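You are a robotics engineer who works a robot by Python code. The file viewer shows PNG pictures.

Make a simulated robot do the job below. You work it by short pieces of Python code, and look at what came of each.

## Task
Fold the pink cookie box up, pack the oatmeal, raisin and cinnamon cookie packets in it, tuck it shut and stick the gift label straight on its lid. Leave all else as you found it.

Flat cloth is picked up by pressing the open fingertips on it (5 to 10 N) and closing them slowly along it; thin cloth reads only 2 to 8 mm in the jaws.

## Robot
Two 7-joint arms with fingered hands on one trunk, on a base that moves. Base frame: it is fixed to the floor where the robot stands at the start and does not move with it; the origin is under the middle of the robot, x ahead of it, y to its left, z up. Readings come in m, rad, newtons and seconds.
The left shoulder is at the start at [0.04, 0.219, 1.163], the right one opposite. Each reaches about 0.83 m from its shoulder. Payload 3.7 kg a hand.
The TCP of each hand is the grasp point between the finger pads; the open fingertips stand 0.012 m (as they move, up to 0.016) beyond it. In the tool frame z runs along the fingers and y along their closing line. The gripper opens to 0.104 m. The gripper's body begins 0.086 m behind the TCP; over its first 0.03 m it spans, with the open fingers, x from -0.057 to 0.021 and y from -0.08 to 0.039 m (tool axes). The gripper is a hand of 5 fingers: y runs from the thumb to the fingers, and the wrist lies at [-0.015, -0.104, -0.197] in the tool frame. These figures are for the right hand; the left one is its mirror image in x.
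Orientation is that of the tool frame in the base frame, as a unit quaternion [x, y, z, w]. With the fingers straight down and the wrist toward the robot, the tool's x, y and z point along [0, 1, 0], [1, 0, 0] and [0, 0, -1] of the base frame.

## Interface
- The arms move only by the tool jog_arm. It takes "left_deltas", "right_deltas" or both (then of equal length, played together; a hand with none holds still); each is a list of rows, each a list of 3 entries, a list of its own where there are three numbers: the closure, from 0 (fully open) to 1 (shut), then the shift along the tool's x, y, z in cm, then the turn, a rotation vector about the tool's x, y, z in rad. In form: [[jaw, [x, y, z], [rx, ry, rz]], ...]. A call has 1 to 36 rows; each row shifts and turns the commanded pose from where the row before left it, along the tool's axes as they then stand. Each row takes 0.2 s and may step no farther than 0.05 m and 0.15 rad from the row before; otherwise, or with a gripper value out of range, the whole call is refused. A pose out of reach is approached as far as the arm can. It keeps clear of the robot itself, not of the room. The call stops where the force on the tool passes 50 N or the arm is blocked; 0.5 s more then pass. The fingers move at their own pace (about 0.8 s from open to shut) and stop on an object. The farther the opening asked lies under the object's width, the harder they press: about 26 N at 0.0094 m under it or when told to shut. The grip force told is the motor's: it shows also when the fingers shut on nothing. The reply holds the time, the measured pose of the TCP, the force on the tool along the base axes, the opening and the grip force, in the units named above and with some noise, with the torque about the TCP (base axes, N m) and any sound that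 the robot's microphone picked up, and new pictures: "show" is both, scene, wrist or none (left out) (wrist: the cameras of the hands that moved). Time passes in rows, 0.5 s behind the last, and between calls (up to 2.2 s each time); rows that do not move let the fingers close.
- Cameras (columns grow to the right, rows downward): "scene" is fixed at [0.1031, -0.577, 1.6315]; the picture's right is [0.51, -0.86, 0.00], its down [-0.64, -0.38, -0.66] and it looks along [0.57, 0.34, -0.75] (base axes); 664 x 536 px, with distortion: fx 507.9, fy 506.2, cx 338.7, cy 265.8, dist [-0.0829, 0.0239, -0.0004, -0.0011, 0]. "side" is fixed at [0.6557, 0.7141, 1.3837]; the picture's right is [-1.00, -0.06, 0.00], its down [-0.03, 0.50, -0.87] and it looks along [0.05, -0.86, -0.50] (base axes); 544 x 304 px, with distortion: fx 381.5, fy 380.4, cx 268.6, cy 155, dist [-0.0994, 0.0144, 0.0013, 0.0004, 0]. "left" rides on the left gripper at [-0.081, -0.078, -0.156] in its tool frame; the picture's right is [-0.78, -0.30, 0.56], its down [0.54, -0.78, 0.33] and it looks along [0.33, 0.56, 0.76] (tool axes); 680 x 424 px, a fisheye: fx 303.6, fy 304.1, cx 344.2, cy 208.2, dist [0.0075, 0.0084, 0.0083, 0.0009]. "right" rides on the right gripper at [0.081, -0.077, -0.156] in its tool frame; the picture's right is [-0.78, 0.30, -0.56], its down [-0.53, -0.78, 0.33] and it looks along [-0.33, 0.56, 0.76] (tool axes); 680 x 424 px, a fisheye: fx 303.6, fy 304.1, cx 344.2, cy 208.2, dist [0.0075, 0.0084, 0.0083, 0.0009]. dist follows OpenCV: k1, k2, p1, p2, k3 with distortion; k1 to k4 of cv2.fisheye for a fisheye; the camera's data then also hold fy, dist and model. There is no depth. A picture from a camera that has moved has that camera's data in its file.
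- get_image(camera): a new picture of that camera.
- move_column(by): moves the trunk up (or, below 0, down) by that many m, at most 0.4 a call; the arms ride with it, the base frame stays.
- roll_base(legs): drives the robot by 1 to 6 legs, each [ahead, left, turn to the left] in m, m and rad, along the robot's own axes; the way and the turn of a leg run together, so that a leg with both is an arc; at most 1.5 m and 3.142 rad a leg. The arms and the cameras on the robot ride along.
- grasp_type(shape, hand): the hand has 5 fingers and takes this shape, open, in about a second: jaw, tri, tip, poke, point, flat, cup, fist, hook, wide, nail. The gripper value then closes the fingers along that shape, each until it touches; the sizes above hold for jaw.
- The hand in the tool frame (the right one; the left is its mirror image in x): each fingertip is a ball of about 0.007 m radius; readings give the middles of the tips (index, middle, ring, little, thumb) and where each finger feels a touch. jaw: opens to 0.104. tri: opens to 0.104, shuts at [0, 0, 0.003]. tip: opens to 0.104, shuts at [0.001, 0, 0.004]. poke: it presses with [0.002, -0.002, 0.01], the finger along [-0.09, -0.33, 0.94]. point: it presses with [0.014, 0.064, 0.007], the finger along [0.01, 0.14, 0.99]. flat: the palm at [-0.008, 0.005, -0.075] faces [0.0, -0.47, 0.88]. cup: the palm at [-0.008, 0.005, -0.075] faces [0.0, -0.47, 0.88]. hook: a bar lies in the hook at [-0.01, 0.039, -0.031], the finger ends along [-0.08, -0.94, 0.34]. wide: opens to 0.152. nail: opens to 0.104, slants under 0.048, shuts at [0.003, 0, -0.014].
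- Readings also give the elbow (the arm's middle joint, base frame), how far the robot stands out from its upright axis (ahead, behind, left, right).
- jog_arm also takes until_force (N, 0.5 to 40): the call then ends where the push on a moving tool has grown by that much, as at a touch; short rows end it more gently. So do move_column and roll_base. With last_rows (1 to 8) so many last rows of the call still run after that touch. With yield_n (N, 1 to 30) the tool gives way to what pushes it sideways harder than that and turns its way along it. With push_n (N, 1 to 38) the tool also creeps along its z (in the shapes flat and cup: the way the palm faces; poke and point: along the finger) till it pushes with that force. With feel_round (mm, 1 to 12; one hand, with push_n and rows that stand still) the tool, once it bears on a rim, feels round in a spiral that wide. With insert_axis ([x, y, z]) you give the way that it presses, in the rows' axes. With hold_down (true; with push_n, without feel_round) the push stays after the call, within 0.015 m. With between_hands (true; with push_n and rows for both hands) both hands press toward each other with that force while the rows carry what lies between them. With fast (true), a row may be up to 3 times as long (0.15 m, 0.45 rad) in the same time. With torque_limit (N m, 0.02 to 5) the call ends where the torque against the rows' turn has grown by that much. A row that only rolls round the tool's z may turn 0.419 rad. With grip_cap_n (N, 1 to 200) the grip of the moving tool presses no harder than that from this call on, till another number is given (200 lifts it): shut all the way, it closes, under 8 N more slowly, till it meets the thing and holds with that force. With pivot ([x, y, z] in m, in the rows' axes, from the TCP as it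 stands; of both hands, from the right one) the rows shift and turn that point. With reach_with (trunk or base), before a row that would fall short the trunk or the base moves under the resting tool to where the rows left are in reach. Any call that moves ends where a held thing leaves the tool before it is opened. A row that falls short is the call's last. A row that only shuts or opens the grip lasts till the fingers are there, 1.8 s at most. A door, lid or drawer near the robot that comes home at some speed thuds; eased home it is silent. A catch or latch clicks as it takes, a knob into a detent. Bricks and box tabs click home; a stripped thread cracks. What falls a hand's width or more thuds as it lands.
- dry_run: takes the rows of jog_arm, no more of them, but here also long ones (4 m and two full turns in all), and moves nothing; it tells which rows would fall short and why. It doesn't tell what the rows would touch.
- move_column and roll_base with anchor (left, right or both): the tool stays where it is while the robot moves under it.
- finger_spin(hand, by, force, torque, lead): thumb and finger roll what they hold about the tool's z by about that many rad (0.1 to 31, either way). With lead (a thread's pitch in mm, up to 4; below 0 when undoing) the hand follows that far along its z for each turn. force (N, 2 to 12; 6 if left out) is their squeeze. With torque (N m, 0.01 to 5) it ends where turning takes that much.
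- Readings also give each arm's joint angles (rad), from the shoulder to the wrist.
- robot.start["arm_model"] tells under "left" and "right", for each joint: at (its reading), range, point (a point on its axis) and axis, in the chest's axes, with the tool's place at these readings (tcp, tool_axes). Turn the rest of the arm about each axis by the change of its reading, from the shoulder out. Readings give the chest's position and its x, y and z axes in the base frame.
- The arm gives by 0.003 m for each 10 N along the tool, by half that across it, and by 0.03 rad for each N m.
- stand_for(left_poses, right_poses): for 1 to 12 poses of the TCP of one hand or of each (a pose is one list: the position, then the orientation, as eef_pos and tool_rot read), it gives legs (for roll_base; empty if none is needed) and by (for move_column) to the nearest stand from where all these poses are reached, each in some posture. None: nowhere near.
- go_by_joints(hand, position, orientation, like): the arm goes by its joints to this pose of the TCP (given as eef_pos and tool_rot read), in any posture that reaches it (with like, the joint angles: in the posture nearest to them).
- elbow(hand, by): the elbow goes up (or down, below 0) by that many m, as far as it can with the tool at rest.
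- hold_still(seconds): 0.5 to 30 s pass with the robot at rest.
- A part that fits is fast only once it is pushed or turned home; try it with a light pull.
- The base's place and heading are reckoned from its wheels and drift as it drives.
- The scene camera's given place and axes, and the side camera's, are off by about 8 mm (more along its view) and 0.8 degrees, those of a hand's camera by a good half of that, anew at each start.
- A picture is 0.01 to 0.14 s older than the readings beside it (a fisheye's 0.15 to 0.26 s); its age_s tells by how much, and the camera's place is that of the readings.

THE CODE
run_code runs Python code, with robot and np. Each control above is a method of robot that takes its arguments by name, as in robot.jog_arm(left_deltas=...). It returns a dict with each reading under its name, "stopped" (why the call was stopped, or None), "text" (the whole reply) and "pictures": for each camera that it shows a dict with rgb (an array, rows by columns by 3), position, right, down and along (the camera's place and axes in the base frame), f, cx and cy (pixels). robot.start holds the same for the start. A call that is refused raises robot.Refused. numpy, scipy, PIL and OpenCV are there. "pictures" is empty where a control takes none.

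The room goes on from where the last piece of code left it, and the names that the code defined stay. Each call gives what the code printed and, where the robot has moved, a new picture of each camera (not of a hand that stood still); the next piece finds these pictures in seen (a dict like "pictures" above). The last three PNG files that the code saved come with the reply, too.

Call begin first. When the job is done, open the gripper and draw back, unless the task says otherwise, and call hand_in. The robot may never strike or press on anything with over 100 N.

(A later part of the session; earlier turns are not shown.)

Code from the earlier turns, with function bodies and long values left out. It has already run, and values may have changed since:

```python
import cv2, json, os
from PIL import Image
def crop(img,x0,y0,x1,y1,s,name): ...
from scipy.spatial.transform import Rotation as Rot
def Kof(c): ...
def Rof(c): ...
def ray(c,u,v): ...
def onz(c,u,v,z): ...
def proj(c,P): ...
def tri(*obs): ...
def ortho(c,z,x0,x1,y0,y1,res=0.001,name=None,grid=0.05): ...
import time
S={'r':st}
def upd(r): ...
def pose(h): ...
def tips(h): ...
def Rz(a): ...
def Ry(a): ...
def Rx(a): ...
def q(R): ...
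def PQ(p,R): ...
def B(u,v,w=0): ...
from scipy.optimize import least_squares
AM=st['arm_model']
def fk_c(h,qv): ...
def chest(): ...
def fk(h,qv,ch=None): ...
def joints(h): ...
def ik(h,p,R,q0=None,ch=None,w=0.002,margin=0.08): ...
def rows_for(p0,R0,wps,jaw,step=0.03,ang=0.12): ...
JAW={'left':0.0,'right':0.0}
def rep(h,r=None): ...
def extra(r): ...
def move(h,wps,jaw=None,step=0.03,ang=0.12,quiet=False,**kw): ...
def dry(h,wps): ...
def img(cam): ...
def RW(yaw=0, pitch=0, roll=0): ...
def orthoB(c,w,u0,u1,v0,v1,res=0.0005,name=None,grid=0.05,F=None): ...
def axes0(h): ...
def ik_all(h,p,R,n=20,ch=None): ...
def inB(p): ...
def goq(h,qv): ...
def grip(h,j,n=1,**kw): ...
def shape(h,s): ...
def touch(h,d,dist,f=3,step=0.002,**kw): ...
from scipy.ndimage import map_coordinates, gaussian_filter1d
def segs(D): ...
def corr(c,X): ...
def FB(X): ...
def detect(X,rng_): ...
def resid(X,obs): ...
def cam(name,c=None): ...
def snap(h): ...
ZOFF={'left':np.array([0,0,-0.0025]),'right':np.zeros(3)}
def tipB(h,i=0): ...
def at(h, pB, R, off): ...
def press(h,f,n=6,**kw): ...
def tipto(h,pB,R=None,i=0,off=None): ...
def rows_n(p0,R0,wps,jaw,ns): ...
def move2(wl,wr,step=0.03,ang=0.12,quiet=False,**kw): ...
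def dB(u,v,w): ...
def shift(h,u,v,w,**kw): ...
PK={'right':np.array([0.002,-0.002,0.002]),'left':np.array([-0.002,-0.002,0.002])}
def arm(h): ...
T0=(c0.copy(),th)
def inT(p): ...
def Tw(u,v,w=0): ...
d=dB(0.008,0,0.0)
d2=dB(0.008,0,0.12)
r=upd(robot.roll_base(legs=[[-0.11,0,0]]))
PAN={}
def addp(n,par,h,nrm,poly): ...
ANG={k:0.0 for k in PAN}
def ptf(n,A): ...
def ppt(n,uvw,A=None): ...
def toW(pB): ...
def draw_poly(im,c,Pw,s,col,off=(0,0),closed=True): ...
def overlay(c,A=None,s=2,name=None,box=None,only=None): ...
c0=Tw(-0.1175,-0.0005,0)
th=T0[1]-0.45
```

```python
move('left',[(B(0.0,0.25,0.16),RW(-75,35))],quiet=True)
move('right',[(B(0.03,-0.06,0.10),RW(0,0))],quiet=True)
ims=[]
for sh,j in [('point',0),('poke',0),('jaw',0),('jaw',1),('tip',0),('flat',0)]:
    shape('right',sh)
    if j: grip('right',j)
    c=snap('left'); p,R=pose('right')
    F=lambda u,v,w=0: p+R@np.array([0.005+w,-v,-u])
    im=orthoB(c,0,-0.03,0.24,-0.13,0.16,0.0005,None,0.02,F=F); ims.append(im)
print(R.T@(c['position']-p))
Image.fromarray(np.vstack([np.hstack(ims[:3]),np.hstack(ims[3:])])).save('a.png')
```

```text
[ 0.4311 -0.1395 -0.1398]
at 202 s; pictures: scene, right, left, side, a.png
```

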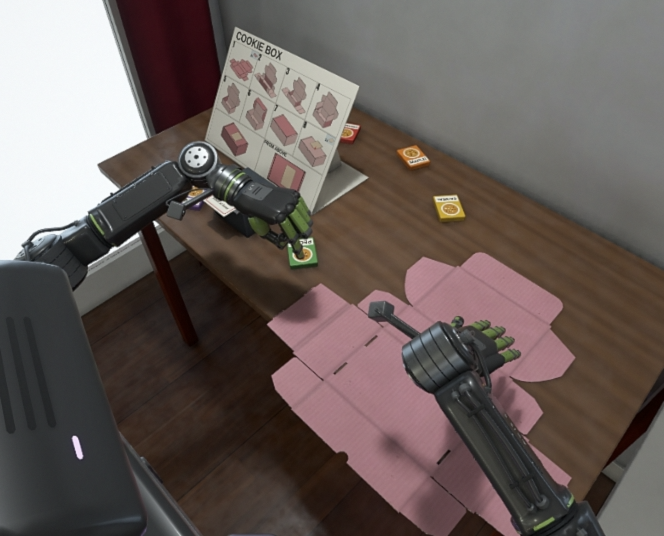

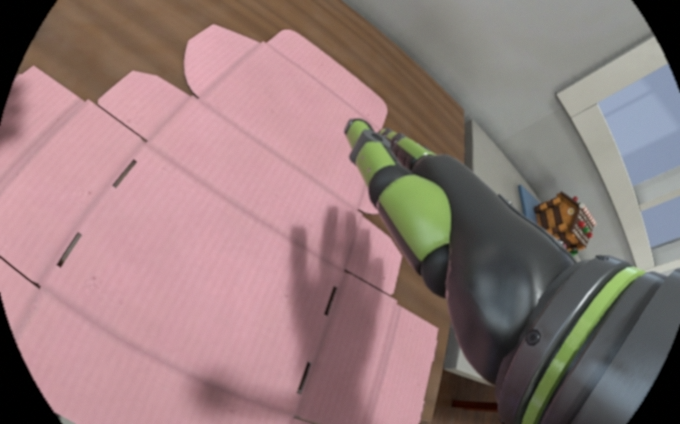

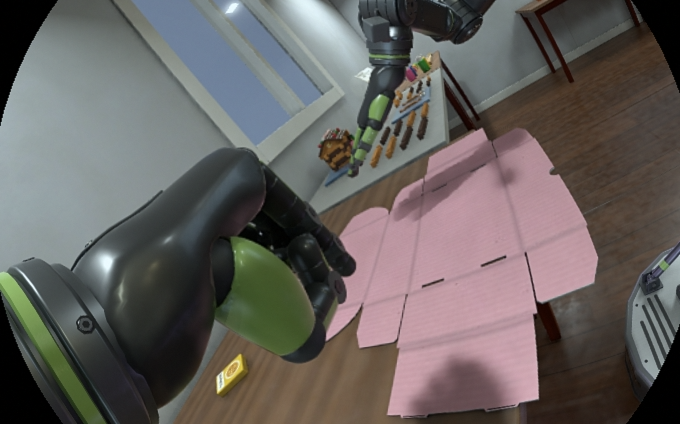

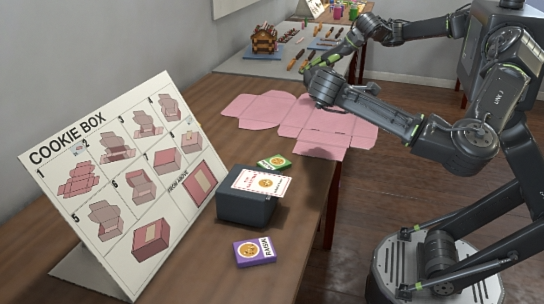

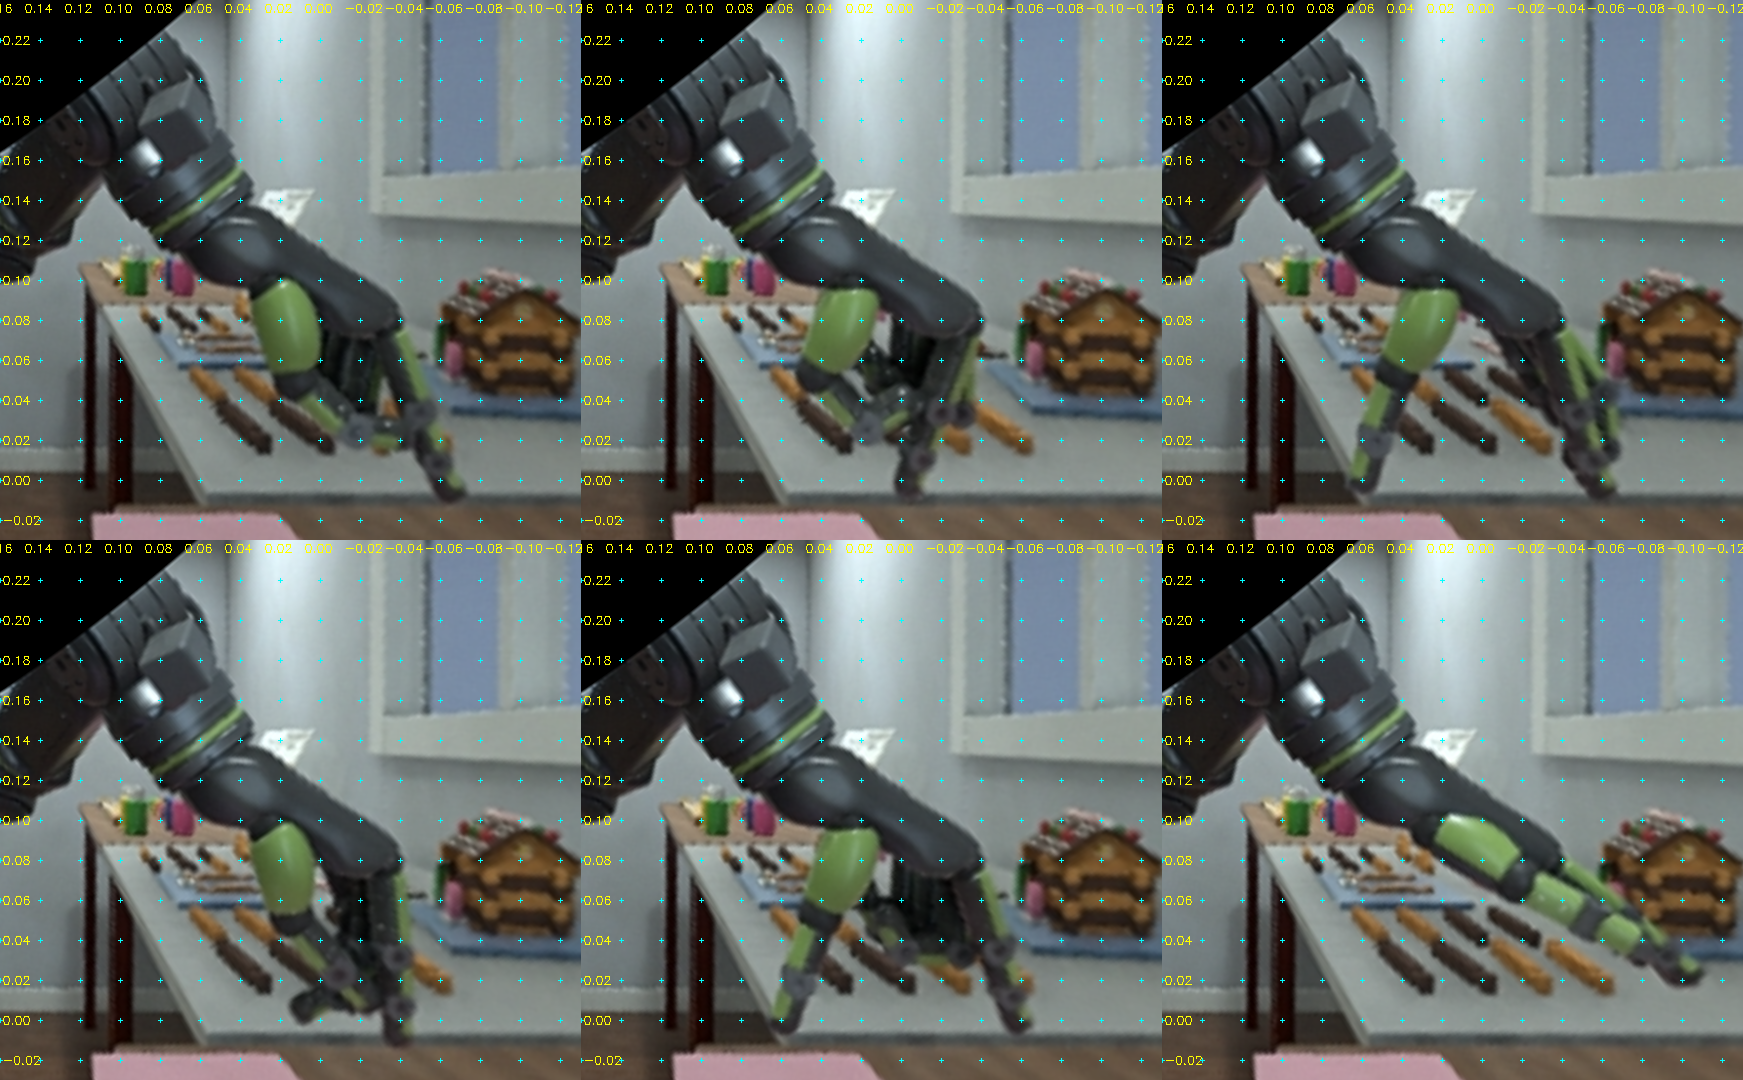

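```python
def chain(pts,rs,name):
    out=[]
    for i in range(len(pts)-1):
        a,b=np.array(pts[i]),np.array(pts[i+1]); n=max(2,int(np.linalg.norm(b-a)/0.007)+1)
        for t in np.linspace(0,1,n): out.append((a*(1-t)+b*t,rs[i]*(1-t)+rs[i+1]*t,name+str(i)))
    return out
def handmodel(h,sh,j=0.0):
    m=[]
    m+=chain([(-.015,-.104,-.197),(-.015,-.075,-.16),(-.015,-.058,-.138)],[.048,.038,.033],'wrist')
    m+=chain([(0.02,-.072,-.155),(.083,-.080,-.162)],[.012,.012],'camarm')+[(np.array([.085,-.082,-.165]),.024,'cam')]
    for x,dy in((0.006,0),(-.012,0.002),(-.03,-.002),(-.044,-.012)):
        m+=chain([(x*0.7-0.005,-.04,-.116),(x,.024+dy,-.083)],[.018,.013],'palm')
    X4=[.008,-.010,-.027,-.042];DY=[0,0,-.003,-.012];DZ=[0,0,-.003,-.012]
    def fing(k,pts): return chain([(X4[k]+(p[2] if len(p)>2 else 0),p[0]+DY[k],p[1]+DZ[k]) for p in pts],[.0095,.009,.008,.007],'imrl'[k])
    curl=[(.028,-.08),(.030,-.034),(.001,-.032),(-.005,-.052)]
    def thumb(pts): return chain(pts,[.016,.011,.009,.007],'t')
    if sh=='point':
        m+=fing(0,[(.03,-.08,.002),(.049,-.033,.004),(.057,-.011,.005),(.0615,.002,.006)])
        for k in(1,2,3): m+=fing(k,curl)
        m+=thumb([(.008,-.02,-.088),(.016,-.012,-.05),(.018,.015,-.025),(.018,.034,-.026)])
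    elif sh=='poke':
        m+=fing(0,[(.028,-.08),(.02,-.035,-.003),(.007,-.01,-.005),(.0,.002,-.006)])
        for k in(1,2,3): m+=fing(k,curl)
        m+=thumb([(.004,-.028,-.088),(.008,-.042,-.05),(.01,-.017,-.026),(.01,.001,-.038)])
    elif sh=='flat':
        for k,dx in enumerate((.005,-.001,-.005,-.014)): m+=fing(k,[(.028,-.08),(.065,-.05,dx*.5),(.085,-.03,dx*.8),(.096,-.017,dx)])
        m+=thumb([(.015,-.015,-.095),(.032,.015,-.072),(.04,.042,-.057),(.042,.057,-.048)])
    else:
        y=0.007+0.052*(1-j)
        f=[(.028,-.08),(.033+.022*(1-j),-.036),(.016+.043*(1-j),-.012),(y,.003)]
        m+=fing(0,f)
        for k in(1,2,3): m+=fing(k,f if (sh=='jaw' or (sh=='tri' and k==1)) else curl)
        m+=thumb([(.002,-.028,-.088),(0,-.036-.007*(1-j),-.05),(0,-.022-.033*(1-j),-.019),(0,-y,.002)])
    Pm=np.array([a for a,b,c in m]); 
    if h=='left': Pm[:,0]*=-1
    return Pm,np.array([b for a,b,c in m]),[c for a,b,c in m]
def dist_poly(Pb,n,A):
    R,t=ptf(n,A); Q=(Pb-t)@R; poly=(PAN[n][3][:,:2]*1000).astype(np.float32)
    d2=np.array([max(0,-cv2.pointPolygonTest(poly,(float(x*1000),float(y*1000)),True))/1000 for x,y in Q[:,:2]])
    return np.hypot(d2,Q[:,2]+0.00075)-0.00075
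def clear(h,sh,p,R,A=None,j=0.0,lim=0.008,skip=()):
    Pm,rs,nm=handmodel(h,sh,j); W=p-ZOFF[h]+Pm@R.T; Pb=(W-c0)@Rz(th); out={}
    for n in PAN:
        d=dist_poly(Pb,n,A or ANG)-rs
        ok=[i for i in range(len(d)) if nm[i] not in skip]; i=ok[int(np.argmin(d[ok]))]
        if d[i]<lim: out[n]=(nm[i],round(float(d[i])*1000))
    Pt=(W-T0[0])@Rz(T0[1]); dx=np.maximum(np.maximum(-0.168-Pt[:,0],-0.308-Pt[:,1]),0)
    d=np.where(dx>0,np.hypot(dx,np.maximum(Pt[:,2]+.0015,0)),Pt[:,2]+.0015)-rs; i=int(np.argmin(d))
    if d[i]<lim: out['table']=(nm[i],round(float(d[i])*1000))
    return out
PT={'right':np.array([0.0138,0.0615,0.002]),'left':np.array([-0.0138,0.0615,0.002])}
def Ftip(a,v=-0.06,r=0.062): return ppt('F',(-0.077-r,v,-0.0085),{**ANG,'F':a})
R=RW(35,30); qq=joints('right')
for a in(-14,0,20,45,70,90,110,125):
    p=at('right',Ftip(a),R,PT['right']); qq,e=ik('right',p,R,qq); print(a,clear('right','point',p,R,{**ANG,'F':max(a,0)},skip=('i2',)),qq.round(2),round(e,4))
print(clear('left','poke',at('left',(0.03,0.03,0.007),RW(-80),PK['left']),RW(-80),{**ANG,'F':125},lim=0.03))
```

```text
-14 {'F': ('i1', -6), 'eFR': ('l0', -5)} [ 0.57  1.1  -1.74  2.34 -0.88 -0.84  1.67] 0.0001
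0 {'F': ('i1', -7), 'eFR': ('r0', 1)} [ 0.59  1.12 -1.74  2.4  -0.85 -0.85  1.64] 0.0
20 {'F': ('i1', -7), 'eFR': ('r0', 0)} [ 0.63  1.15 -1.76  2.43 -0.84 -0.84  1.65] 0.0077
45 {'F': ('i1', -2), 'eFR': ('r0', 5)} [ 0.76  1.18 -1.8   2.43 -0.82 -0.78  1.71] 0.0204
70 {'F': ('i1', 3)} [ 0.94  1.18 -1.87  2.43 -0.7  -0.74  1.71] 0.0224
90 {'F': ('i1', 7)} [ 1.1   1.16 -1.93  2.43 -0.56 -0.75  1.68] 0.0154
110 {} [ 1.17  1.12 -1.94  2.43 -0.44 -0.8   1.62] 0.0019
125 {} [ 1.18  1.1  -1.93  2.39 -0.42 -0.77  1.63] 0.0
{'floor': ('i2', 0), 'table': ('i2', 2)}
at 202 s; pictures: none, as the robot has not moved
```

```python
def dist_poly(Pb,n,A):
    R,t=ptf(n,A); Q=(Pb-t)@R; V=PAN[n][3][:,:2]; E=np.roll(V,-1,0)-V
    D=Q[:,None,:2]-V[None]; cr=E[None,:,0]*D[...,1]-E[None,:,1]*D[...,0]
    ins=(cr>=0).all(1)|(cr<=0).all(1)
    tt=np.clip((D*E).sum(2)/(E*E).sum(1),0,1); d2=np.linalg.norm(D-tt[...,None]*E,axis=2).min(1); d2[ins]=0
    return np.hypot(d2,Q[:,2]+0.00075)-0.00075
import functools
_hm=handmodel
@functools.lru_cache(None)
def handmodel(h,sh,j=0.0): return _hm(h,sh,j)
def rotv(a,t):
    K=np.array([[0,-a[2],a[1]],[a[2],0,-a[0]],[-a[1],a[0],0]]); return np.eye(3)+np.sin(t)*K+(1-np.cos(t))*K@K
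AMn={h:(np.array(AM[h]['axis'])/np.linalg.norm(AM[h]['axis'],axis=1)[:,None],np.array(AM[h]['point']),np.array(AM[h]['at']),np.array(AM[h]['tcp']),Rot.from_matrix(np.array(AM[h]['tool_axes']).T).as_matrix(),np.array(AM[h]['range'])) for h in AM}
def fkj(h,qv):
    ax,pt,a0,tc,Rt,_=AMn[h];R=np.eye(3);t=np.zeros(3);Ps=[];As=[]
    for i in range(7):
        Ps.append(R@pt[i]+t);As.append(R@ax[i]);Ri=rotv(ax[i],qv[i]-a0[i]);t=R@(pt[i]-Ri@pt[i])+t;R=R@Ri
    p=R@tc+t;Ps=np.array(Ps);As=np.array(As)
    return p,R@Rt,np.vstack([np.cross(As,p-Ps).T,0.2*As.T]),Ps
def ikf(h,p,R,q0,ch=None,it=40,mg=0.1):
    cp,cR=ch or chest(); p=cR.T@(p-cp);R=cR.T@R; rg=AMn[h][5];lo=rg[:,0]+mg;hi=rg[:,1]-mg;x=np.clip(np.array(q0,float),lo,hi)
    for i in range(it):
        pp,RR,J,_=fkj(h,x); e=np.r_[p-pp,0.2*Rot.from_matrix(R@RR.T).as_rotvec()]
        if np.linalg.norm(e)<3e-4: break
        for k in range(2):
            dq=J.T@np.linalg.solve(J@J.T+4e-4*np.eye(6),e)
            bad=((x>=hi)&(dq>0))|((x<=lo)&(dq<0))
            if not bad.any(): break
            J=J.copy();J[:,bad]=0
        x=np.clip(x+dq*min(1,0.4/max(1e-9,abs(dq).max())),lo,hi)
    return x,float(np.linalg.norm(e))
def chest_off(back=0,left=0,up=0):
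    cp,cR=chest(); return cp+cR@np.array([-back,left,up]),cR
NAT=np.array([1.0,0.85,-1.0,1.8,1.1,-1.0,0.2])
def search(h,sh,off,path,yaws,pitches,rolls,skip=(),j=0.0,ch=None,top=12,ignore=()):
    res=[]
    for y in yaws:
        for pi in pitches:
            for ro in rolls:
                R=RW(y,pi,ro); worst=(99,None)
                for pB,A in path:
                    cl=clear(h,sh,at(h,pB,R,off),R,A,j,lim=0.03,skip=skip)
                    for k,(nm,d) in cl.items():
                        if k not in ignore and d<worst[0]: worst=(d,k+':'+nm)
                res.append((worst[0],worst[1],y,pi,ro))
    res.sort(key=lambda a:-a[0]);n=0
    for d,w,y,pi,ro in res:
        R=RW(y,pi,ro);qq=NAT;em=0
        for pB,A in path:
            qq,e=ikf(h,at(h,pB,R,off),R,qq,ch);em=max(em,e)
            if e>0.002: break
        if em<0.002:
            print(d,w,(y,pi,ro),qq.round(2));n+=1
            if n>=top: break
path=[(Ftip(a),{**ANG,'F':max(a,0)}) for a in(-14,0,20,45,90,125)]
t=time.time()
search('right','point',PT['right'],path,(-15,0,15,30,45,60),(10,20,30,45),(-45,-20,0,20,45),skip=('i1','i2'),ch=chest_off(0.08));print(time.time()-t)
```

```text
12 F:i0 (30, 45, -45) [ 0.25  0.44 -1.11  2.   -1.14 -1.26  0.92]
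12 F:i0 (45, 45, -45) [ 0.08  0.55 -0.84  2.06 -1.08 -0.77  0.93]
9 F:i0 (-15, 45, 20) [-0.07  0.26 -0.7   2.06 -1.01 -0.84  1.36]
9 F:i0 (15, 45, -45) [ 0.4   0.27 -1.28  1.85 -1.14 -1.66  0.92]
8 F:i0 (-15, 45, 45) [-0.2   0.21 -0.36  1.96 -0.57 -0.12  1.21]
8 F:i0 (15, 45, -20) [ 0.18  0.44 -0.97  2.09 -0.95 -1.15  1.03]
7 F:i0 (-15, 45, 0) [ 0.21  0.23 -1.04  1.97 -1.07 -1.44  1.26]
7 F:i0 (0, 45, -20) [ 0.31  0.28 -1.14  1.96 -1.05 -1.54  1.08]
7 F:i0 (0, 45, 0) [ 0.09  0.38 -0.86  2.1  -0.92 -1.06  1.17]
7 F:i0 (30, 45, -20) [ 0.07  0.57 -0.76  2.13 -0.74 -0.73  0.94]
7 F:i0 (45, 30, -45) [ 0.39  0.67 -1.08  2.21 -0.61 -1.1   0.62]
6 F:i0 (0, 45, 20) [-0.06  0.44 -0.59  2.09 -0.68 -0.54  1.23]
9.657200336456299
at 202 s; pictures: none, as the robot has not moved
```

```python
shape('right','point')
r=upd(robot.roll_base(legs=[[-0.08,0,0]])); print(r['robot x, y, heading'],r['stopped'])
def hold(h,pB,R,f=6,above=0.03):
    move(h,[(at(h,(pB[0],pB[1],above),R,PK[h]),R)],quiet=True)
    touch(h,[0,0,-1],above+0.005,2,quiet=True)
    r=upd(robot.jog_arm(**{h+'_deltas':[[JAW[h],[0,0,0],[0,0,0]]]*6},push_n=f,hold_down=True)); print('hold',h,tipB(h),r[h+'_contact_force'])
hold('left',(0.03,0.03),RW(-75))
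R=RW(15,45,-20)
def pt(h,pB,R): return (at(h,pB,R,PT[h]),R)
move('right',[pt('right',(-0.12,-0.07,0.12),R),pt('right',(-0.19,-0.06,0.06),R),pt('right',(-0.18,-0.06,-0.03),R),pt('right',Ftip(-16),R)]); arm('right'); print(tipB('right'))
overlay(cam('left'),name='a.png');
```

```text
[-0.0332, -0.3347, -0.245] None
hold left [0.0315 0.0266 0.0067] [0.8, 0.0, 7.2]
   > left_still pressing with: 6
   > left_touch: [[-0.006, -0.0048, 0.0075], -, -, -, -]
   > right_touch: [[0.0121, 0.065, -0.0237], -, -, -, -]
   > right joints allow a turn about the tool's z of: [2.094, -4.887]
right p [ 0.3099 -0.5031  0.7816] F [-0.4, 0.6, -0.5] M [-0.02, 0.01, 0.0] gap 0.0001 gf 0.0 stop None
right q [ 0.431  0.553 -1.662  1.99  -1.077 -1.604  1.482] elbowB [-0.393 -0.369  0.063] wristB [-0.394 -0.083 -0.001]
[-0.1335 -0.059  -0.0242]
at 217 s; pictures: scene, right, left, side, a.png
```

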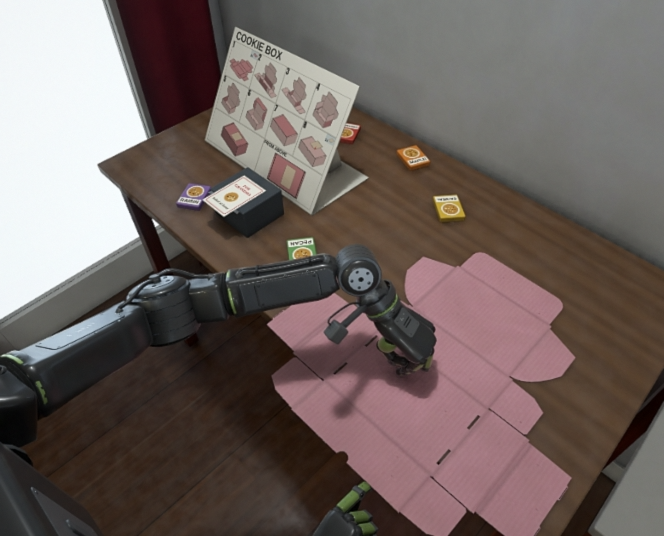

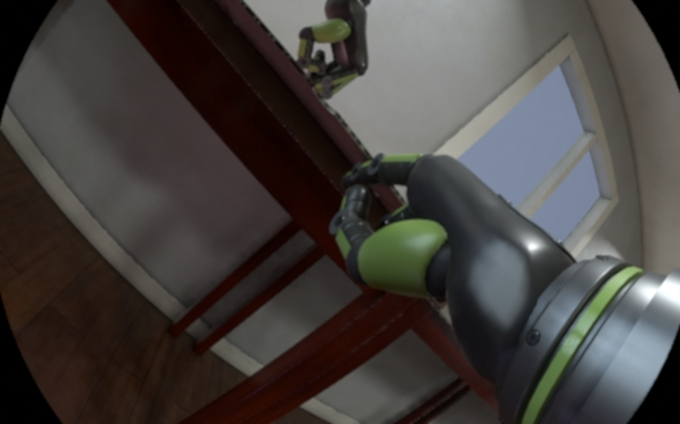

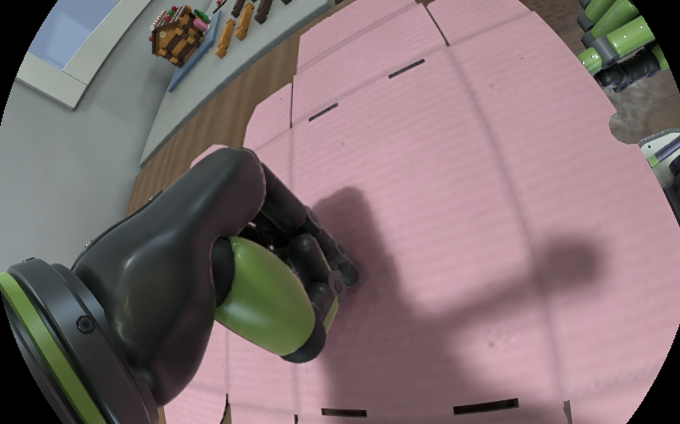

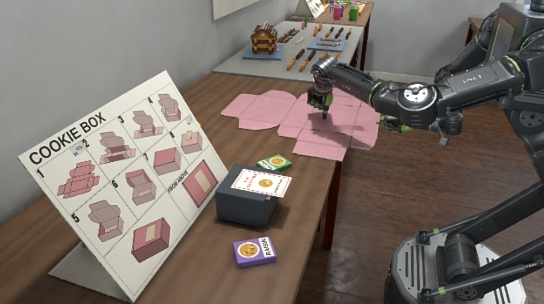

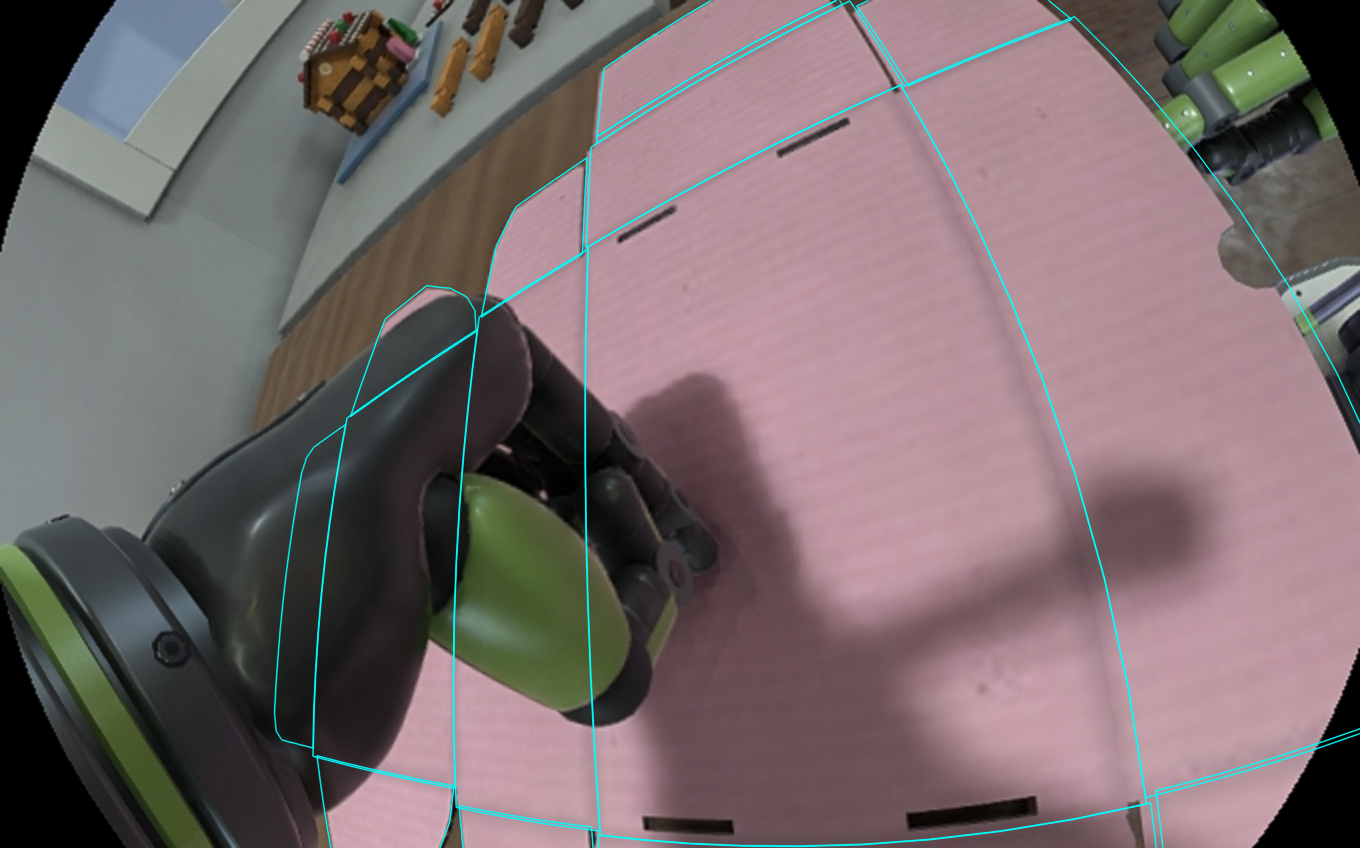

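```python
R=pose('right')[1]
for a0,a1 in((-10,30),(35,90)):
    r=move('right',[pt('right',Ftip(a),R) for a in np.arange(a0,a1+1,5)],step=0.006)
    r=upd(robot.hold_still(seconds=1)); print(a1,r['right_contact_force'],r['left_contact_force'])
c1=cam('scene');s1=cam('side')
ANG['F']=90
a=overlay(c1,s=3,box=(250,300,560,536));b=overlay(s1,s=6,box=(250,60,405,178))
move('right',[pt('right',Ftip(a),R) for a in np.arange(85,30,-8)]+[pt('right',(-0.19,-0.06,0.03),R)],step=0.01)
upd(robot.hold_still(seconds=2))
c2=cam('scene');s2=cam('side')
a2=overlay(c2,s=3,box=(250,300,560,536));b2=overlay(s2,s=6,box=(250,60,405,178))
Image.fromarray(np.vstack([np.hstack([a,b]),np.hstack([a2,b2])])).save('a.png')
```

```text
> left_still pressing with: 6
   > left_touch: [[-0.0057, -0.0051, 0.0075], -, -, -, -]
   > right_touch: [[0.0118, 0.0664, -0.0127], -, -, -, -]
   > right joints allow a turn about the tool's z of: [1.745, -5.061]
right p [ 0.3062 -0.503   0.8288] F [-2.9, 0.4, -3.1] M [-0.06, -0.05, 0.02] gap 0.096 gf 0.1 stop None
30 [-1.2, -0.9, -2.4] [1.3, 0.6, 6.4]
   > left_still pressing with: 6
   > left_touch: [[-0.0061, -0.0041, 0.0083], -, -, -, -]
   > right_touch: [[0.0089, 0.0676, 0.0035], -, -, -, -]
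   > right joints allow a turn about the tool's z of: [1.571, -5.236]
right p [ 0.3542 -0.515   0.8699] F [-6.9, -0.2, -2.6] M [0.01, -0.18, 0.07] gap 0.096 gf 0.1 stop None
90 [-6.4, -1.1, -2.2] [5.9, -1.6, 7.8]
   > left_still pressing with: 6
   > left_touch: [[-0.0052, 0.0018, 0.01], -, -, -, -]
   > right joints allow a turn about the tool's z of: [1.745, -1.222]
right p [ 0.2553 -0.4882  0.8358] F [0.9, -0.1, -0.7] M [-0.02, 0.0, -0.01] gap 0.096 gf 0.1 stop None
at 229 s; pictures: scene, right, side, a.png
```

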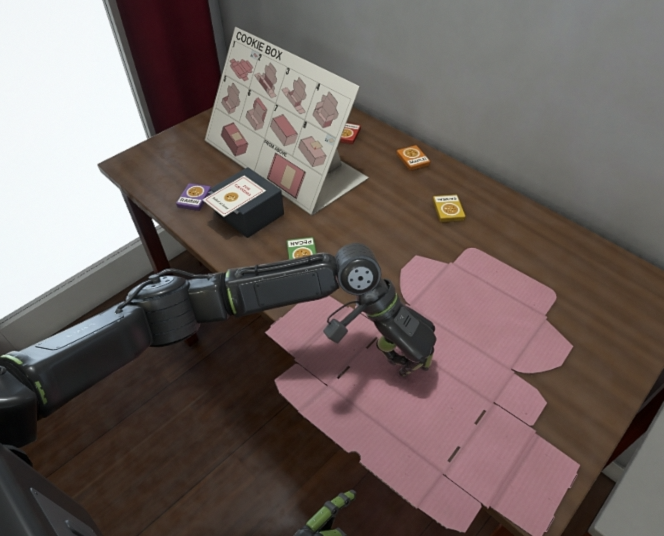

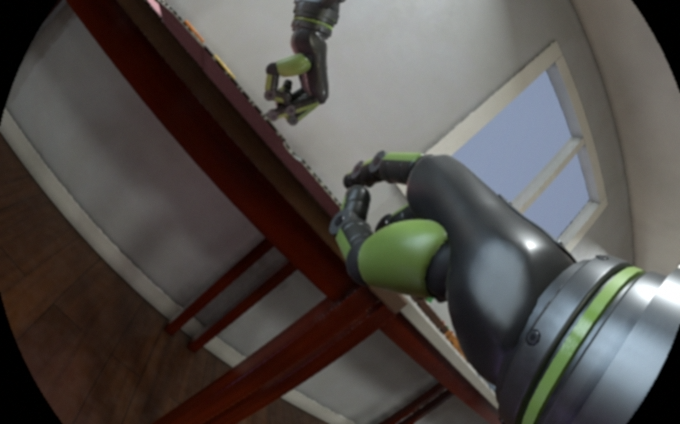

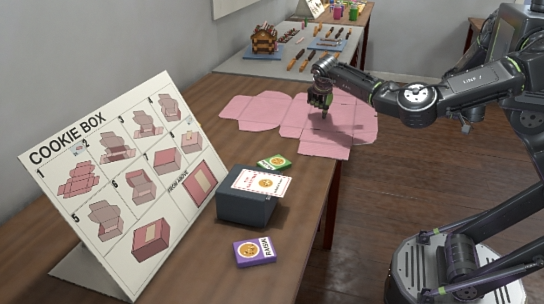

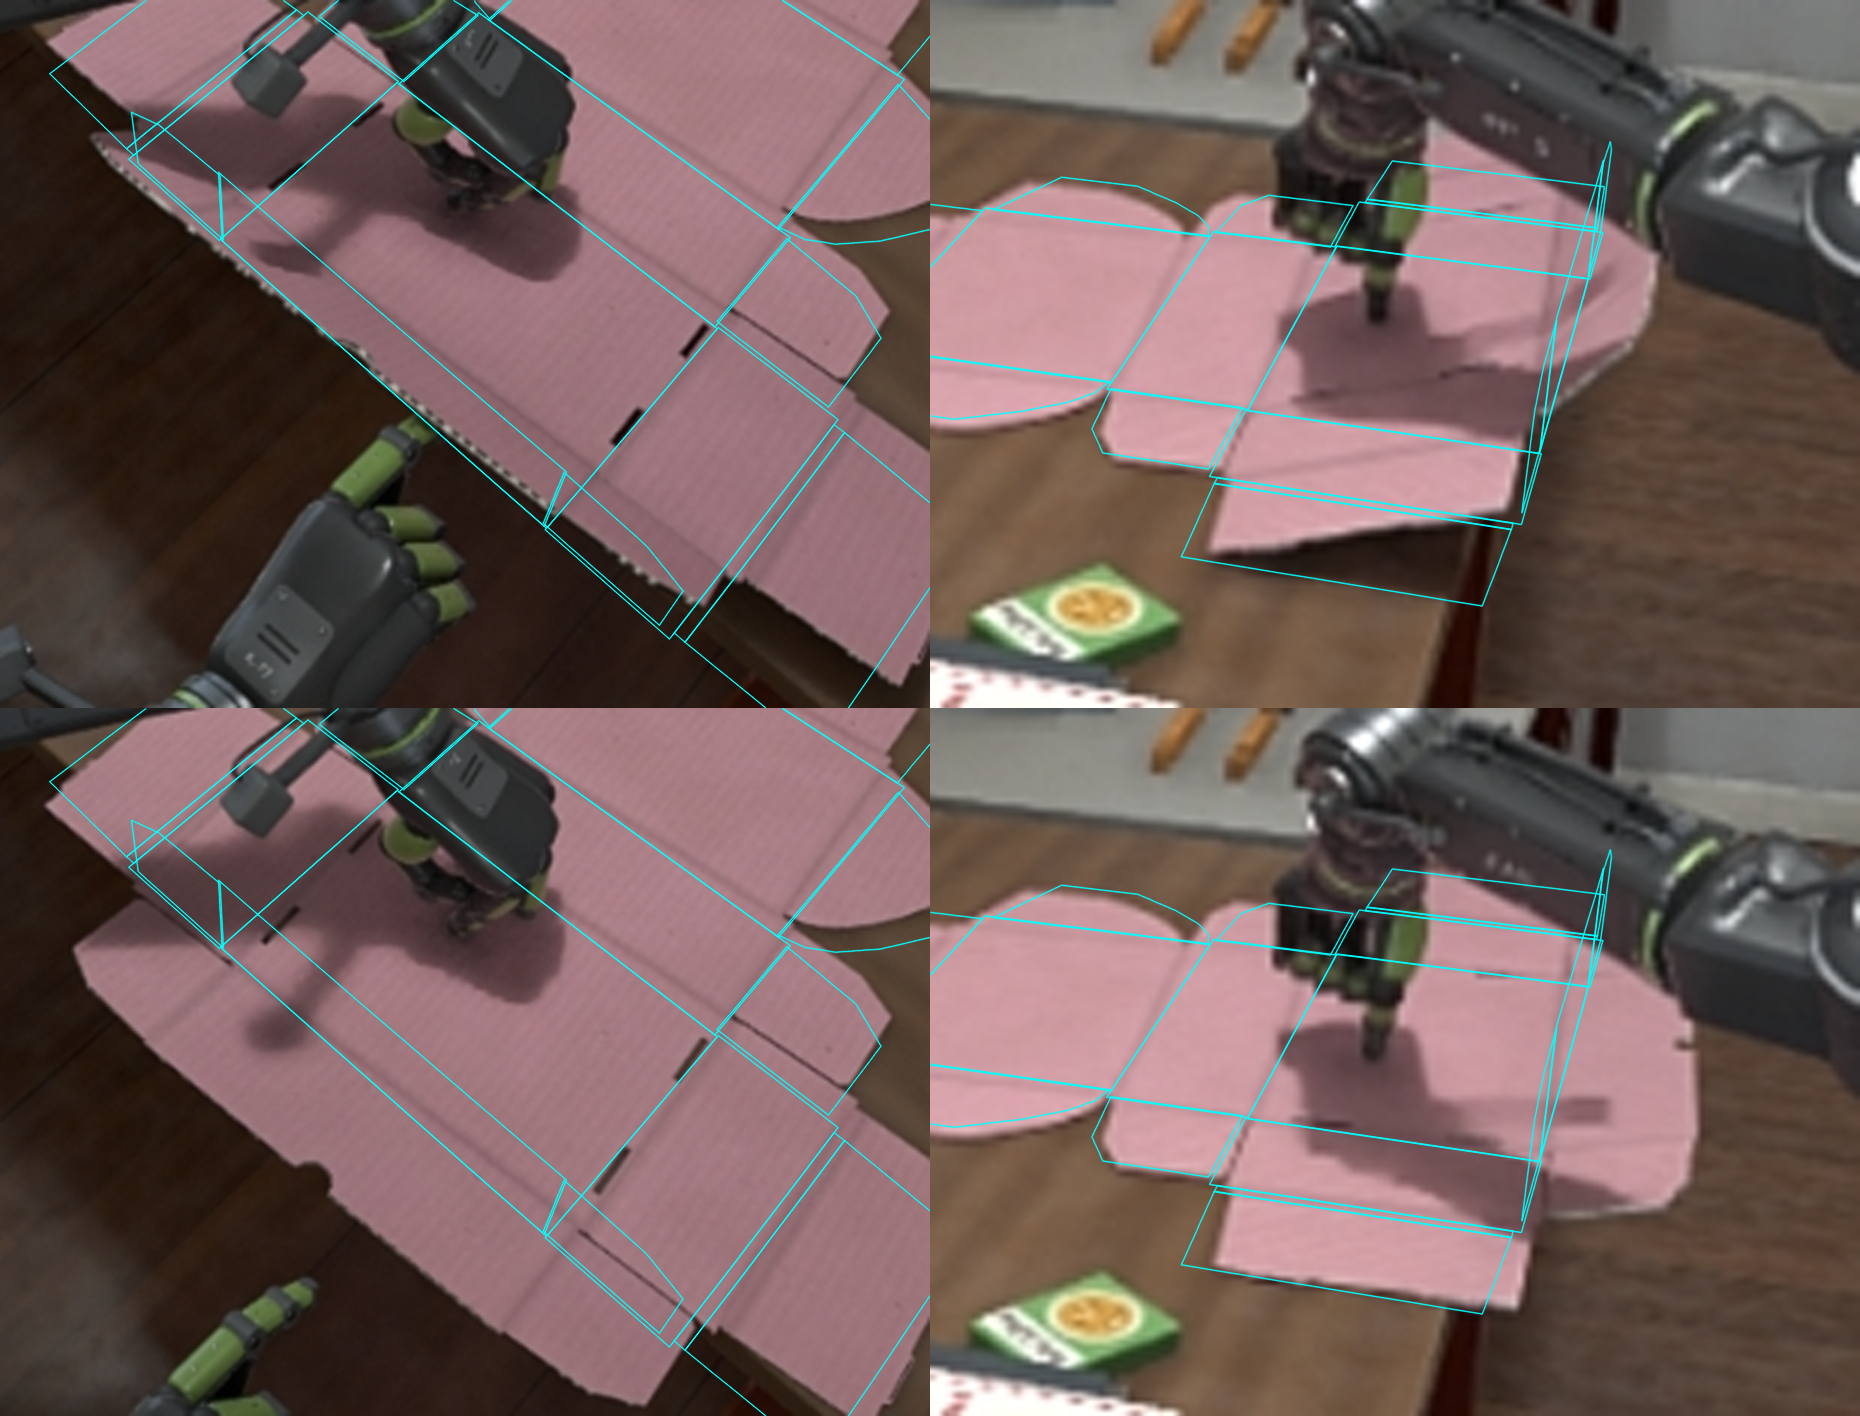

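```python
from scipy.ndimage import distance_transform_edt
def pinkmask(c):
    im=cv2.GaussianBlur(c['rgb'],(0,0),0.6).astype(float);R_,G_,B_=im[...,0],im[...,1],im[...,2]
    m=(R_>G_*1.09)&(B_>G_*0.97)&(R_>B_*1.03)&(R_>62)&(G_>R_*0.55)
    # put the edge at half of the step in blue
    b=c['rgb'][...,2].astype(np.float32); mx=cv2.dilate(b,np.ones((5,5)));mn=cv2.erode(b,np.ones((5,5)))
    edge=cv2.dilate(m.astype(np.uint8),np.ones((3,3)))>cv2.erode(m.astype(np.uint8),np.ones((5,5)))
    m=np.where(edge&(mx-mn>25),b>(mx+mn)/2,m)
    m=cv2.morphologyEx(m.astype(np.uint8),cv2.MORPH_CLOSE,np.ones((3,3)))
    return cv2.morphologyEx(m,cv2.MORPH_OPEN,np.ones((3,3)))>0
def robot_spheres():
    out=[]
    for h in('left','right'):
        p,R=pose(h); Pm,rs,_=handmodel(h,S['r'][h+'_shape'] if S['r'][h+'_shape'] in('point','poke','flat','tri','tip') else 'jaw',round(JAW[h],1))
        out+=[(a,b+0.004) for a,b in zip(p+Pm@R.T,rs)]+[(t,0.014) for t in tips(h)]
        pts=fk(h,joints(h))[2]
        for a,b in((pts[1],pts[3]),(pts[3],pts[5])): out+=[(a+(b-a)*t,0.062) for t in np.linspace(0,1,14)]
    return out
def robmask(c):
    m=np.zeros(c['rgb'].shape[:2],np.uint8)
    for p,r in c['rob']:
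        d=p-c['position'];n=np.linalg.norm(d)
        if n<r+0.005 or d@c['along']<(0.0 if c['model']=='fisheye' else 0.55)*n: continue
        uv=proj(c,p)[0]; cv2.circle(m,(int(uv[0]),int(uv[1])),int(c['f']*np.arcsin(r/n)*1.15)+2,1,-1)
    if c['model']=='fisheye':
        yy,xx=np.mgrid[:m.shape[0],:m.shape[1]]; m[np.hypot(xx-c['cx'],yy-c['cy'])>325]=1
    m[:3]=1;m[-3:]=1;m[:,:3]=1;m[:,-3:]=1
    return m>0
_cam=cam
def cam(name,c=None):
    c=_cam(name,c); c['rob']=robot_spheres()
    if name=='left': c['position']=c['position']+0.0*c['along']
    return c
def edge_samples(n,ds=0.006):
    V=PAN[n][3];out=[]
    for i in range(len(V)):
        a,b=V[i],V[(i+1)%len(V)];k=max(1,int(np.linalg.norm(b-a)/ds)); out+=[a+(b-a)*t for t in (np.arange(k)+0.5)/k]
    return np.array(out)
ES={n:edge_samples(n) for n in PAN}
def fit(cams,names,A0=None,its=(25,12,6,3),apply=True,sig=25):
    global c0,th
    A=dict(A0 or ANG); x=np.array([0.0 if n in('u','v','yaw') else A[n] for n in names]); x0=x.copy(); Rb=Rz(th);cb=c0.copy()
    def world(x,sel):
        d=dict(zip(names,x));AA={**A,**d};Rr=Rb@Rz(d.get('yaw',0));cc=cb+Rb@np.array([d.get('u',0),d.get('v',0),0])/1000
        return {n:cc+ppt(n,sel[n],AA)@Rr.T for n in sel}
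    dat=[]
    for c in cams:
        m=pinkmask(c); sdf=np.where(m,-distance_transform_edt(m)+0.5,distance_transform_edt(~m)-0.5); dat.append((cv2.GaussianBlur(sdf,(0,0),0.8),robmask(c)))
    for lim in its:
        W=world(x,ES);sels=[]
        for c,(sdf,rm) in zip(cams,dat):
            H,Wd=sdf.shape;mm=np.zeros((H*2,Wd*2),np.uint8);uvs={n:proj(c,W[n]) for n in PAN}
            for n in PAN:
                if ((W[n]-c['position'])@c['along']).min()>-0.02: cv2.fillPoly(mm,[np.round(np.clip(uvs[n],-3000,3000)*2+0.5).astype(np.int32)],1)
            mm=cv2.morphologyEx(mm,cv2.MORPH_CLOSE,np.ones((11,11)));er=cv2.erode(mm,np.ones((5,5)));sel={}
            for n in PAN:
                uv=uvs[n];ok=(uv[:,0]>3)&(uv[:,0]<Wd-4)&(uv[:,1]>3)&(uv[:,1]<H-4);i=np.round(np.clip(uv,0,[Wd-1,H-1])).astype(int);i2=np.round(np.clip(uv,0,[Wd-1,H-1])*2+0.5).astype(int).clip(0,[2*Wd-1,2*H-1])
                ok&=(er[i2[:,1],i2[:,0]]==0)&~rm[i[:,1],i[:,0]]&(abs(sdf[i[:,1],i[:,0]])<lim); sel[n]=ok
            sels.append(sel)
        def f(x):
            W=world(x,ES);out=[]
            for c,(sdf,rm),sel in zip(cams,dat,sels):
                Pp=np.vstack([W[n][sel[n]] for n in PAN])
                if len(Pp)==0: continue
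                uv=proj(c,Pp); out.append(map_coordinates(sdf,[uv[:,1],uv[:,0]],order=1,mode='nearest')*(1 if c['model']!='fisheye' else 0.4))
            return np.r_[np.concatenate(out),(x-x0)/sig]
        s=least_squares(f,x,loss='cauchy',f_scale=max(1.0,lim/4),diff_step=None,x_scale=1.0,max_nfev=15,jac=lambda x:np.stack([(f(x+0.3*e)-f(x-0.3*e))/0.6 for e in np.eye(len(x))],1)); x=s.x
    d=dict(zip(names,x)); sd=np.sqrt(np.diag(np.linalg.inv(s.jac.T@s.jac+1e-6*np.eye(len(x)))))
    print('fit',{k:(round(v,1),round(e,1)) for (k,v),e in zip(d.items(),sd)},'n',len(s.fun),'med',round(float(np.median(abs(s.fun))),2))
    if apply:
        c0=cb+Rb@np.array([d.get('u',0),d.get('v',0),0])/1000; th=th+d.get('yaw',0); ANG.update(A); ANG.update({k:v for k,v in d.items() if k in PAN})
        print('box in table frame',inT(c0).round(4),round(th-T0[1],2))
def sheet(cs,name='a.png'):
    ims=[]
    for c in cs:
        W=np.vstack([toW(ppt(n,PAN[n][3])) for n in PAN]);uv=proj(c,W);H,Wd=c['rgb'].shape[:2]
        x0,y0=np.clip(uv.min(0)-15,0,[Wd-20,H-20]).astype(int);x1,y1=np.clip(uv.max(0)+15,[x0+20,y0+20],[Wd,H]).astype(int)
        s=min(900/(x1-x0),640/(y1-y0)); im=overlay(c,s=s,box=(x0,y0,x1,y1)); o=np.zeros((640,900,3),np.uint8);o[:im.shape[0],:im.shape[1]]=im[:640,:900];ims.append(o)
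    if len(ims)%2: ims.append(ims[0]*0)
    Image.fromarray(np.vstack([np.hstack(ims[i:i+2]) for i in range(0,len(ims),2)])).save(name)
def look(names=('scene','side','left','right')):
    upd(robot.hold_still(seconds=0.5)); return [cam(n) for n in names]
cs=look(); ANG['F']=12
t=time.time();fit(cs[:2],['u','v','yaw','F']);print(time.time()-t);sheet(cs)
```

```text
fit {'u': (np.float64(6.1), np.float64(0.2)), 'v': (np.float64(-5.9), np.float64(0.2)), 'yaw': (np.float64(4.3), np.float64(0.0)), 'F': (np.float64(12.9), np.float64(0.5))} n 520 med 0.17
box in table frame [-0.1115 -0.0065  0.    ] 3.84
1.8807895183563232
at 230 s; pictures: scene, side, a.png
```

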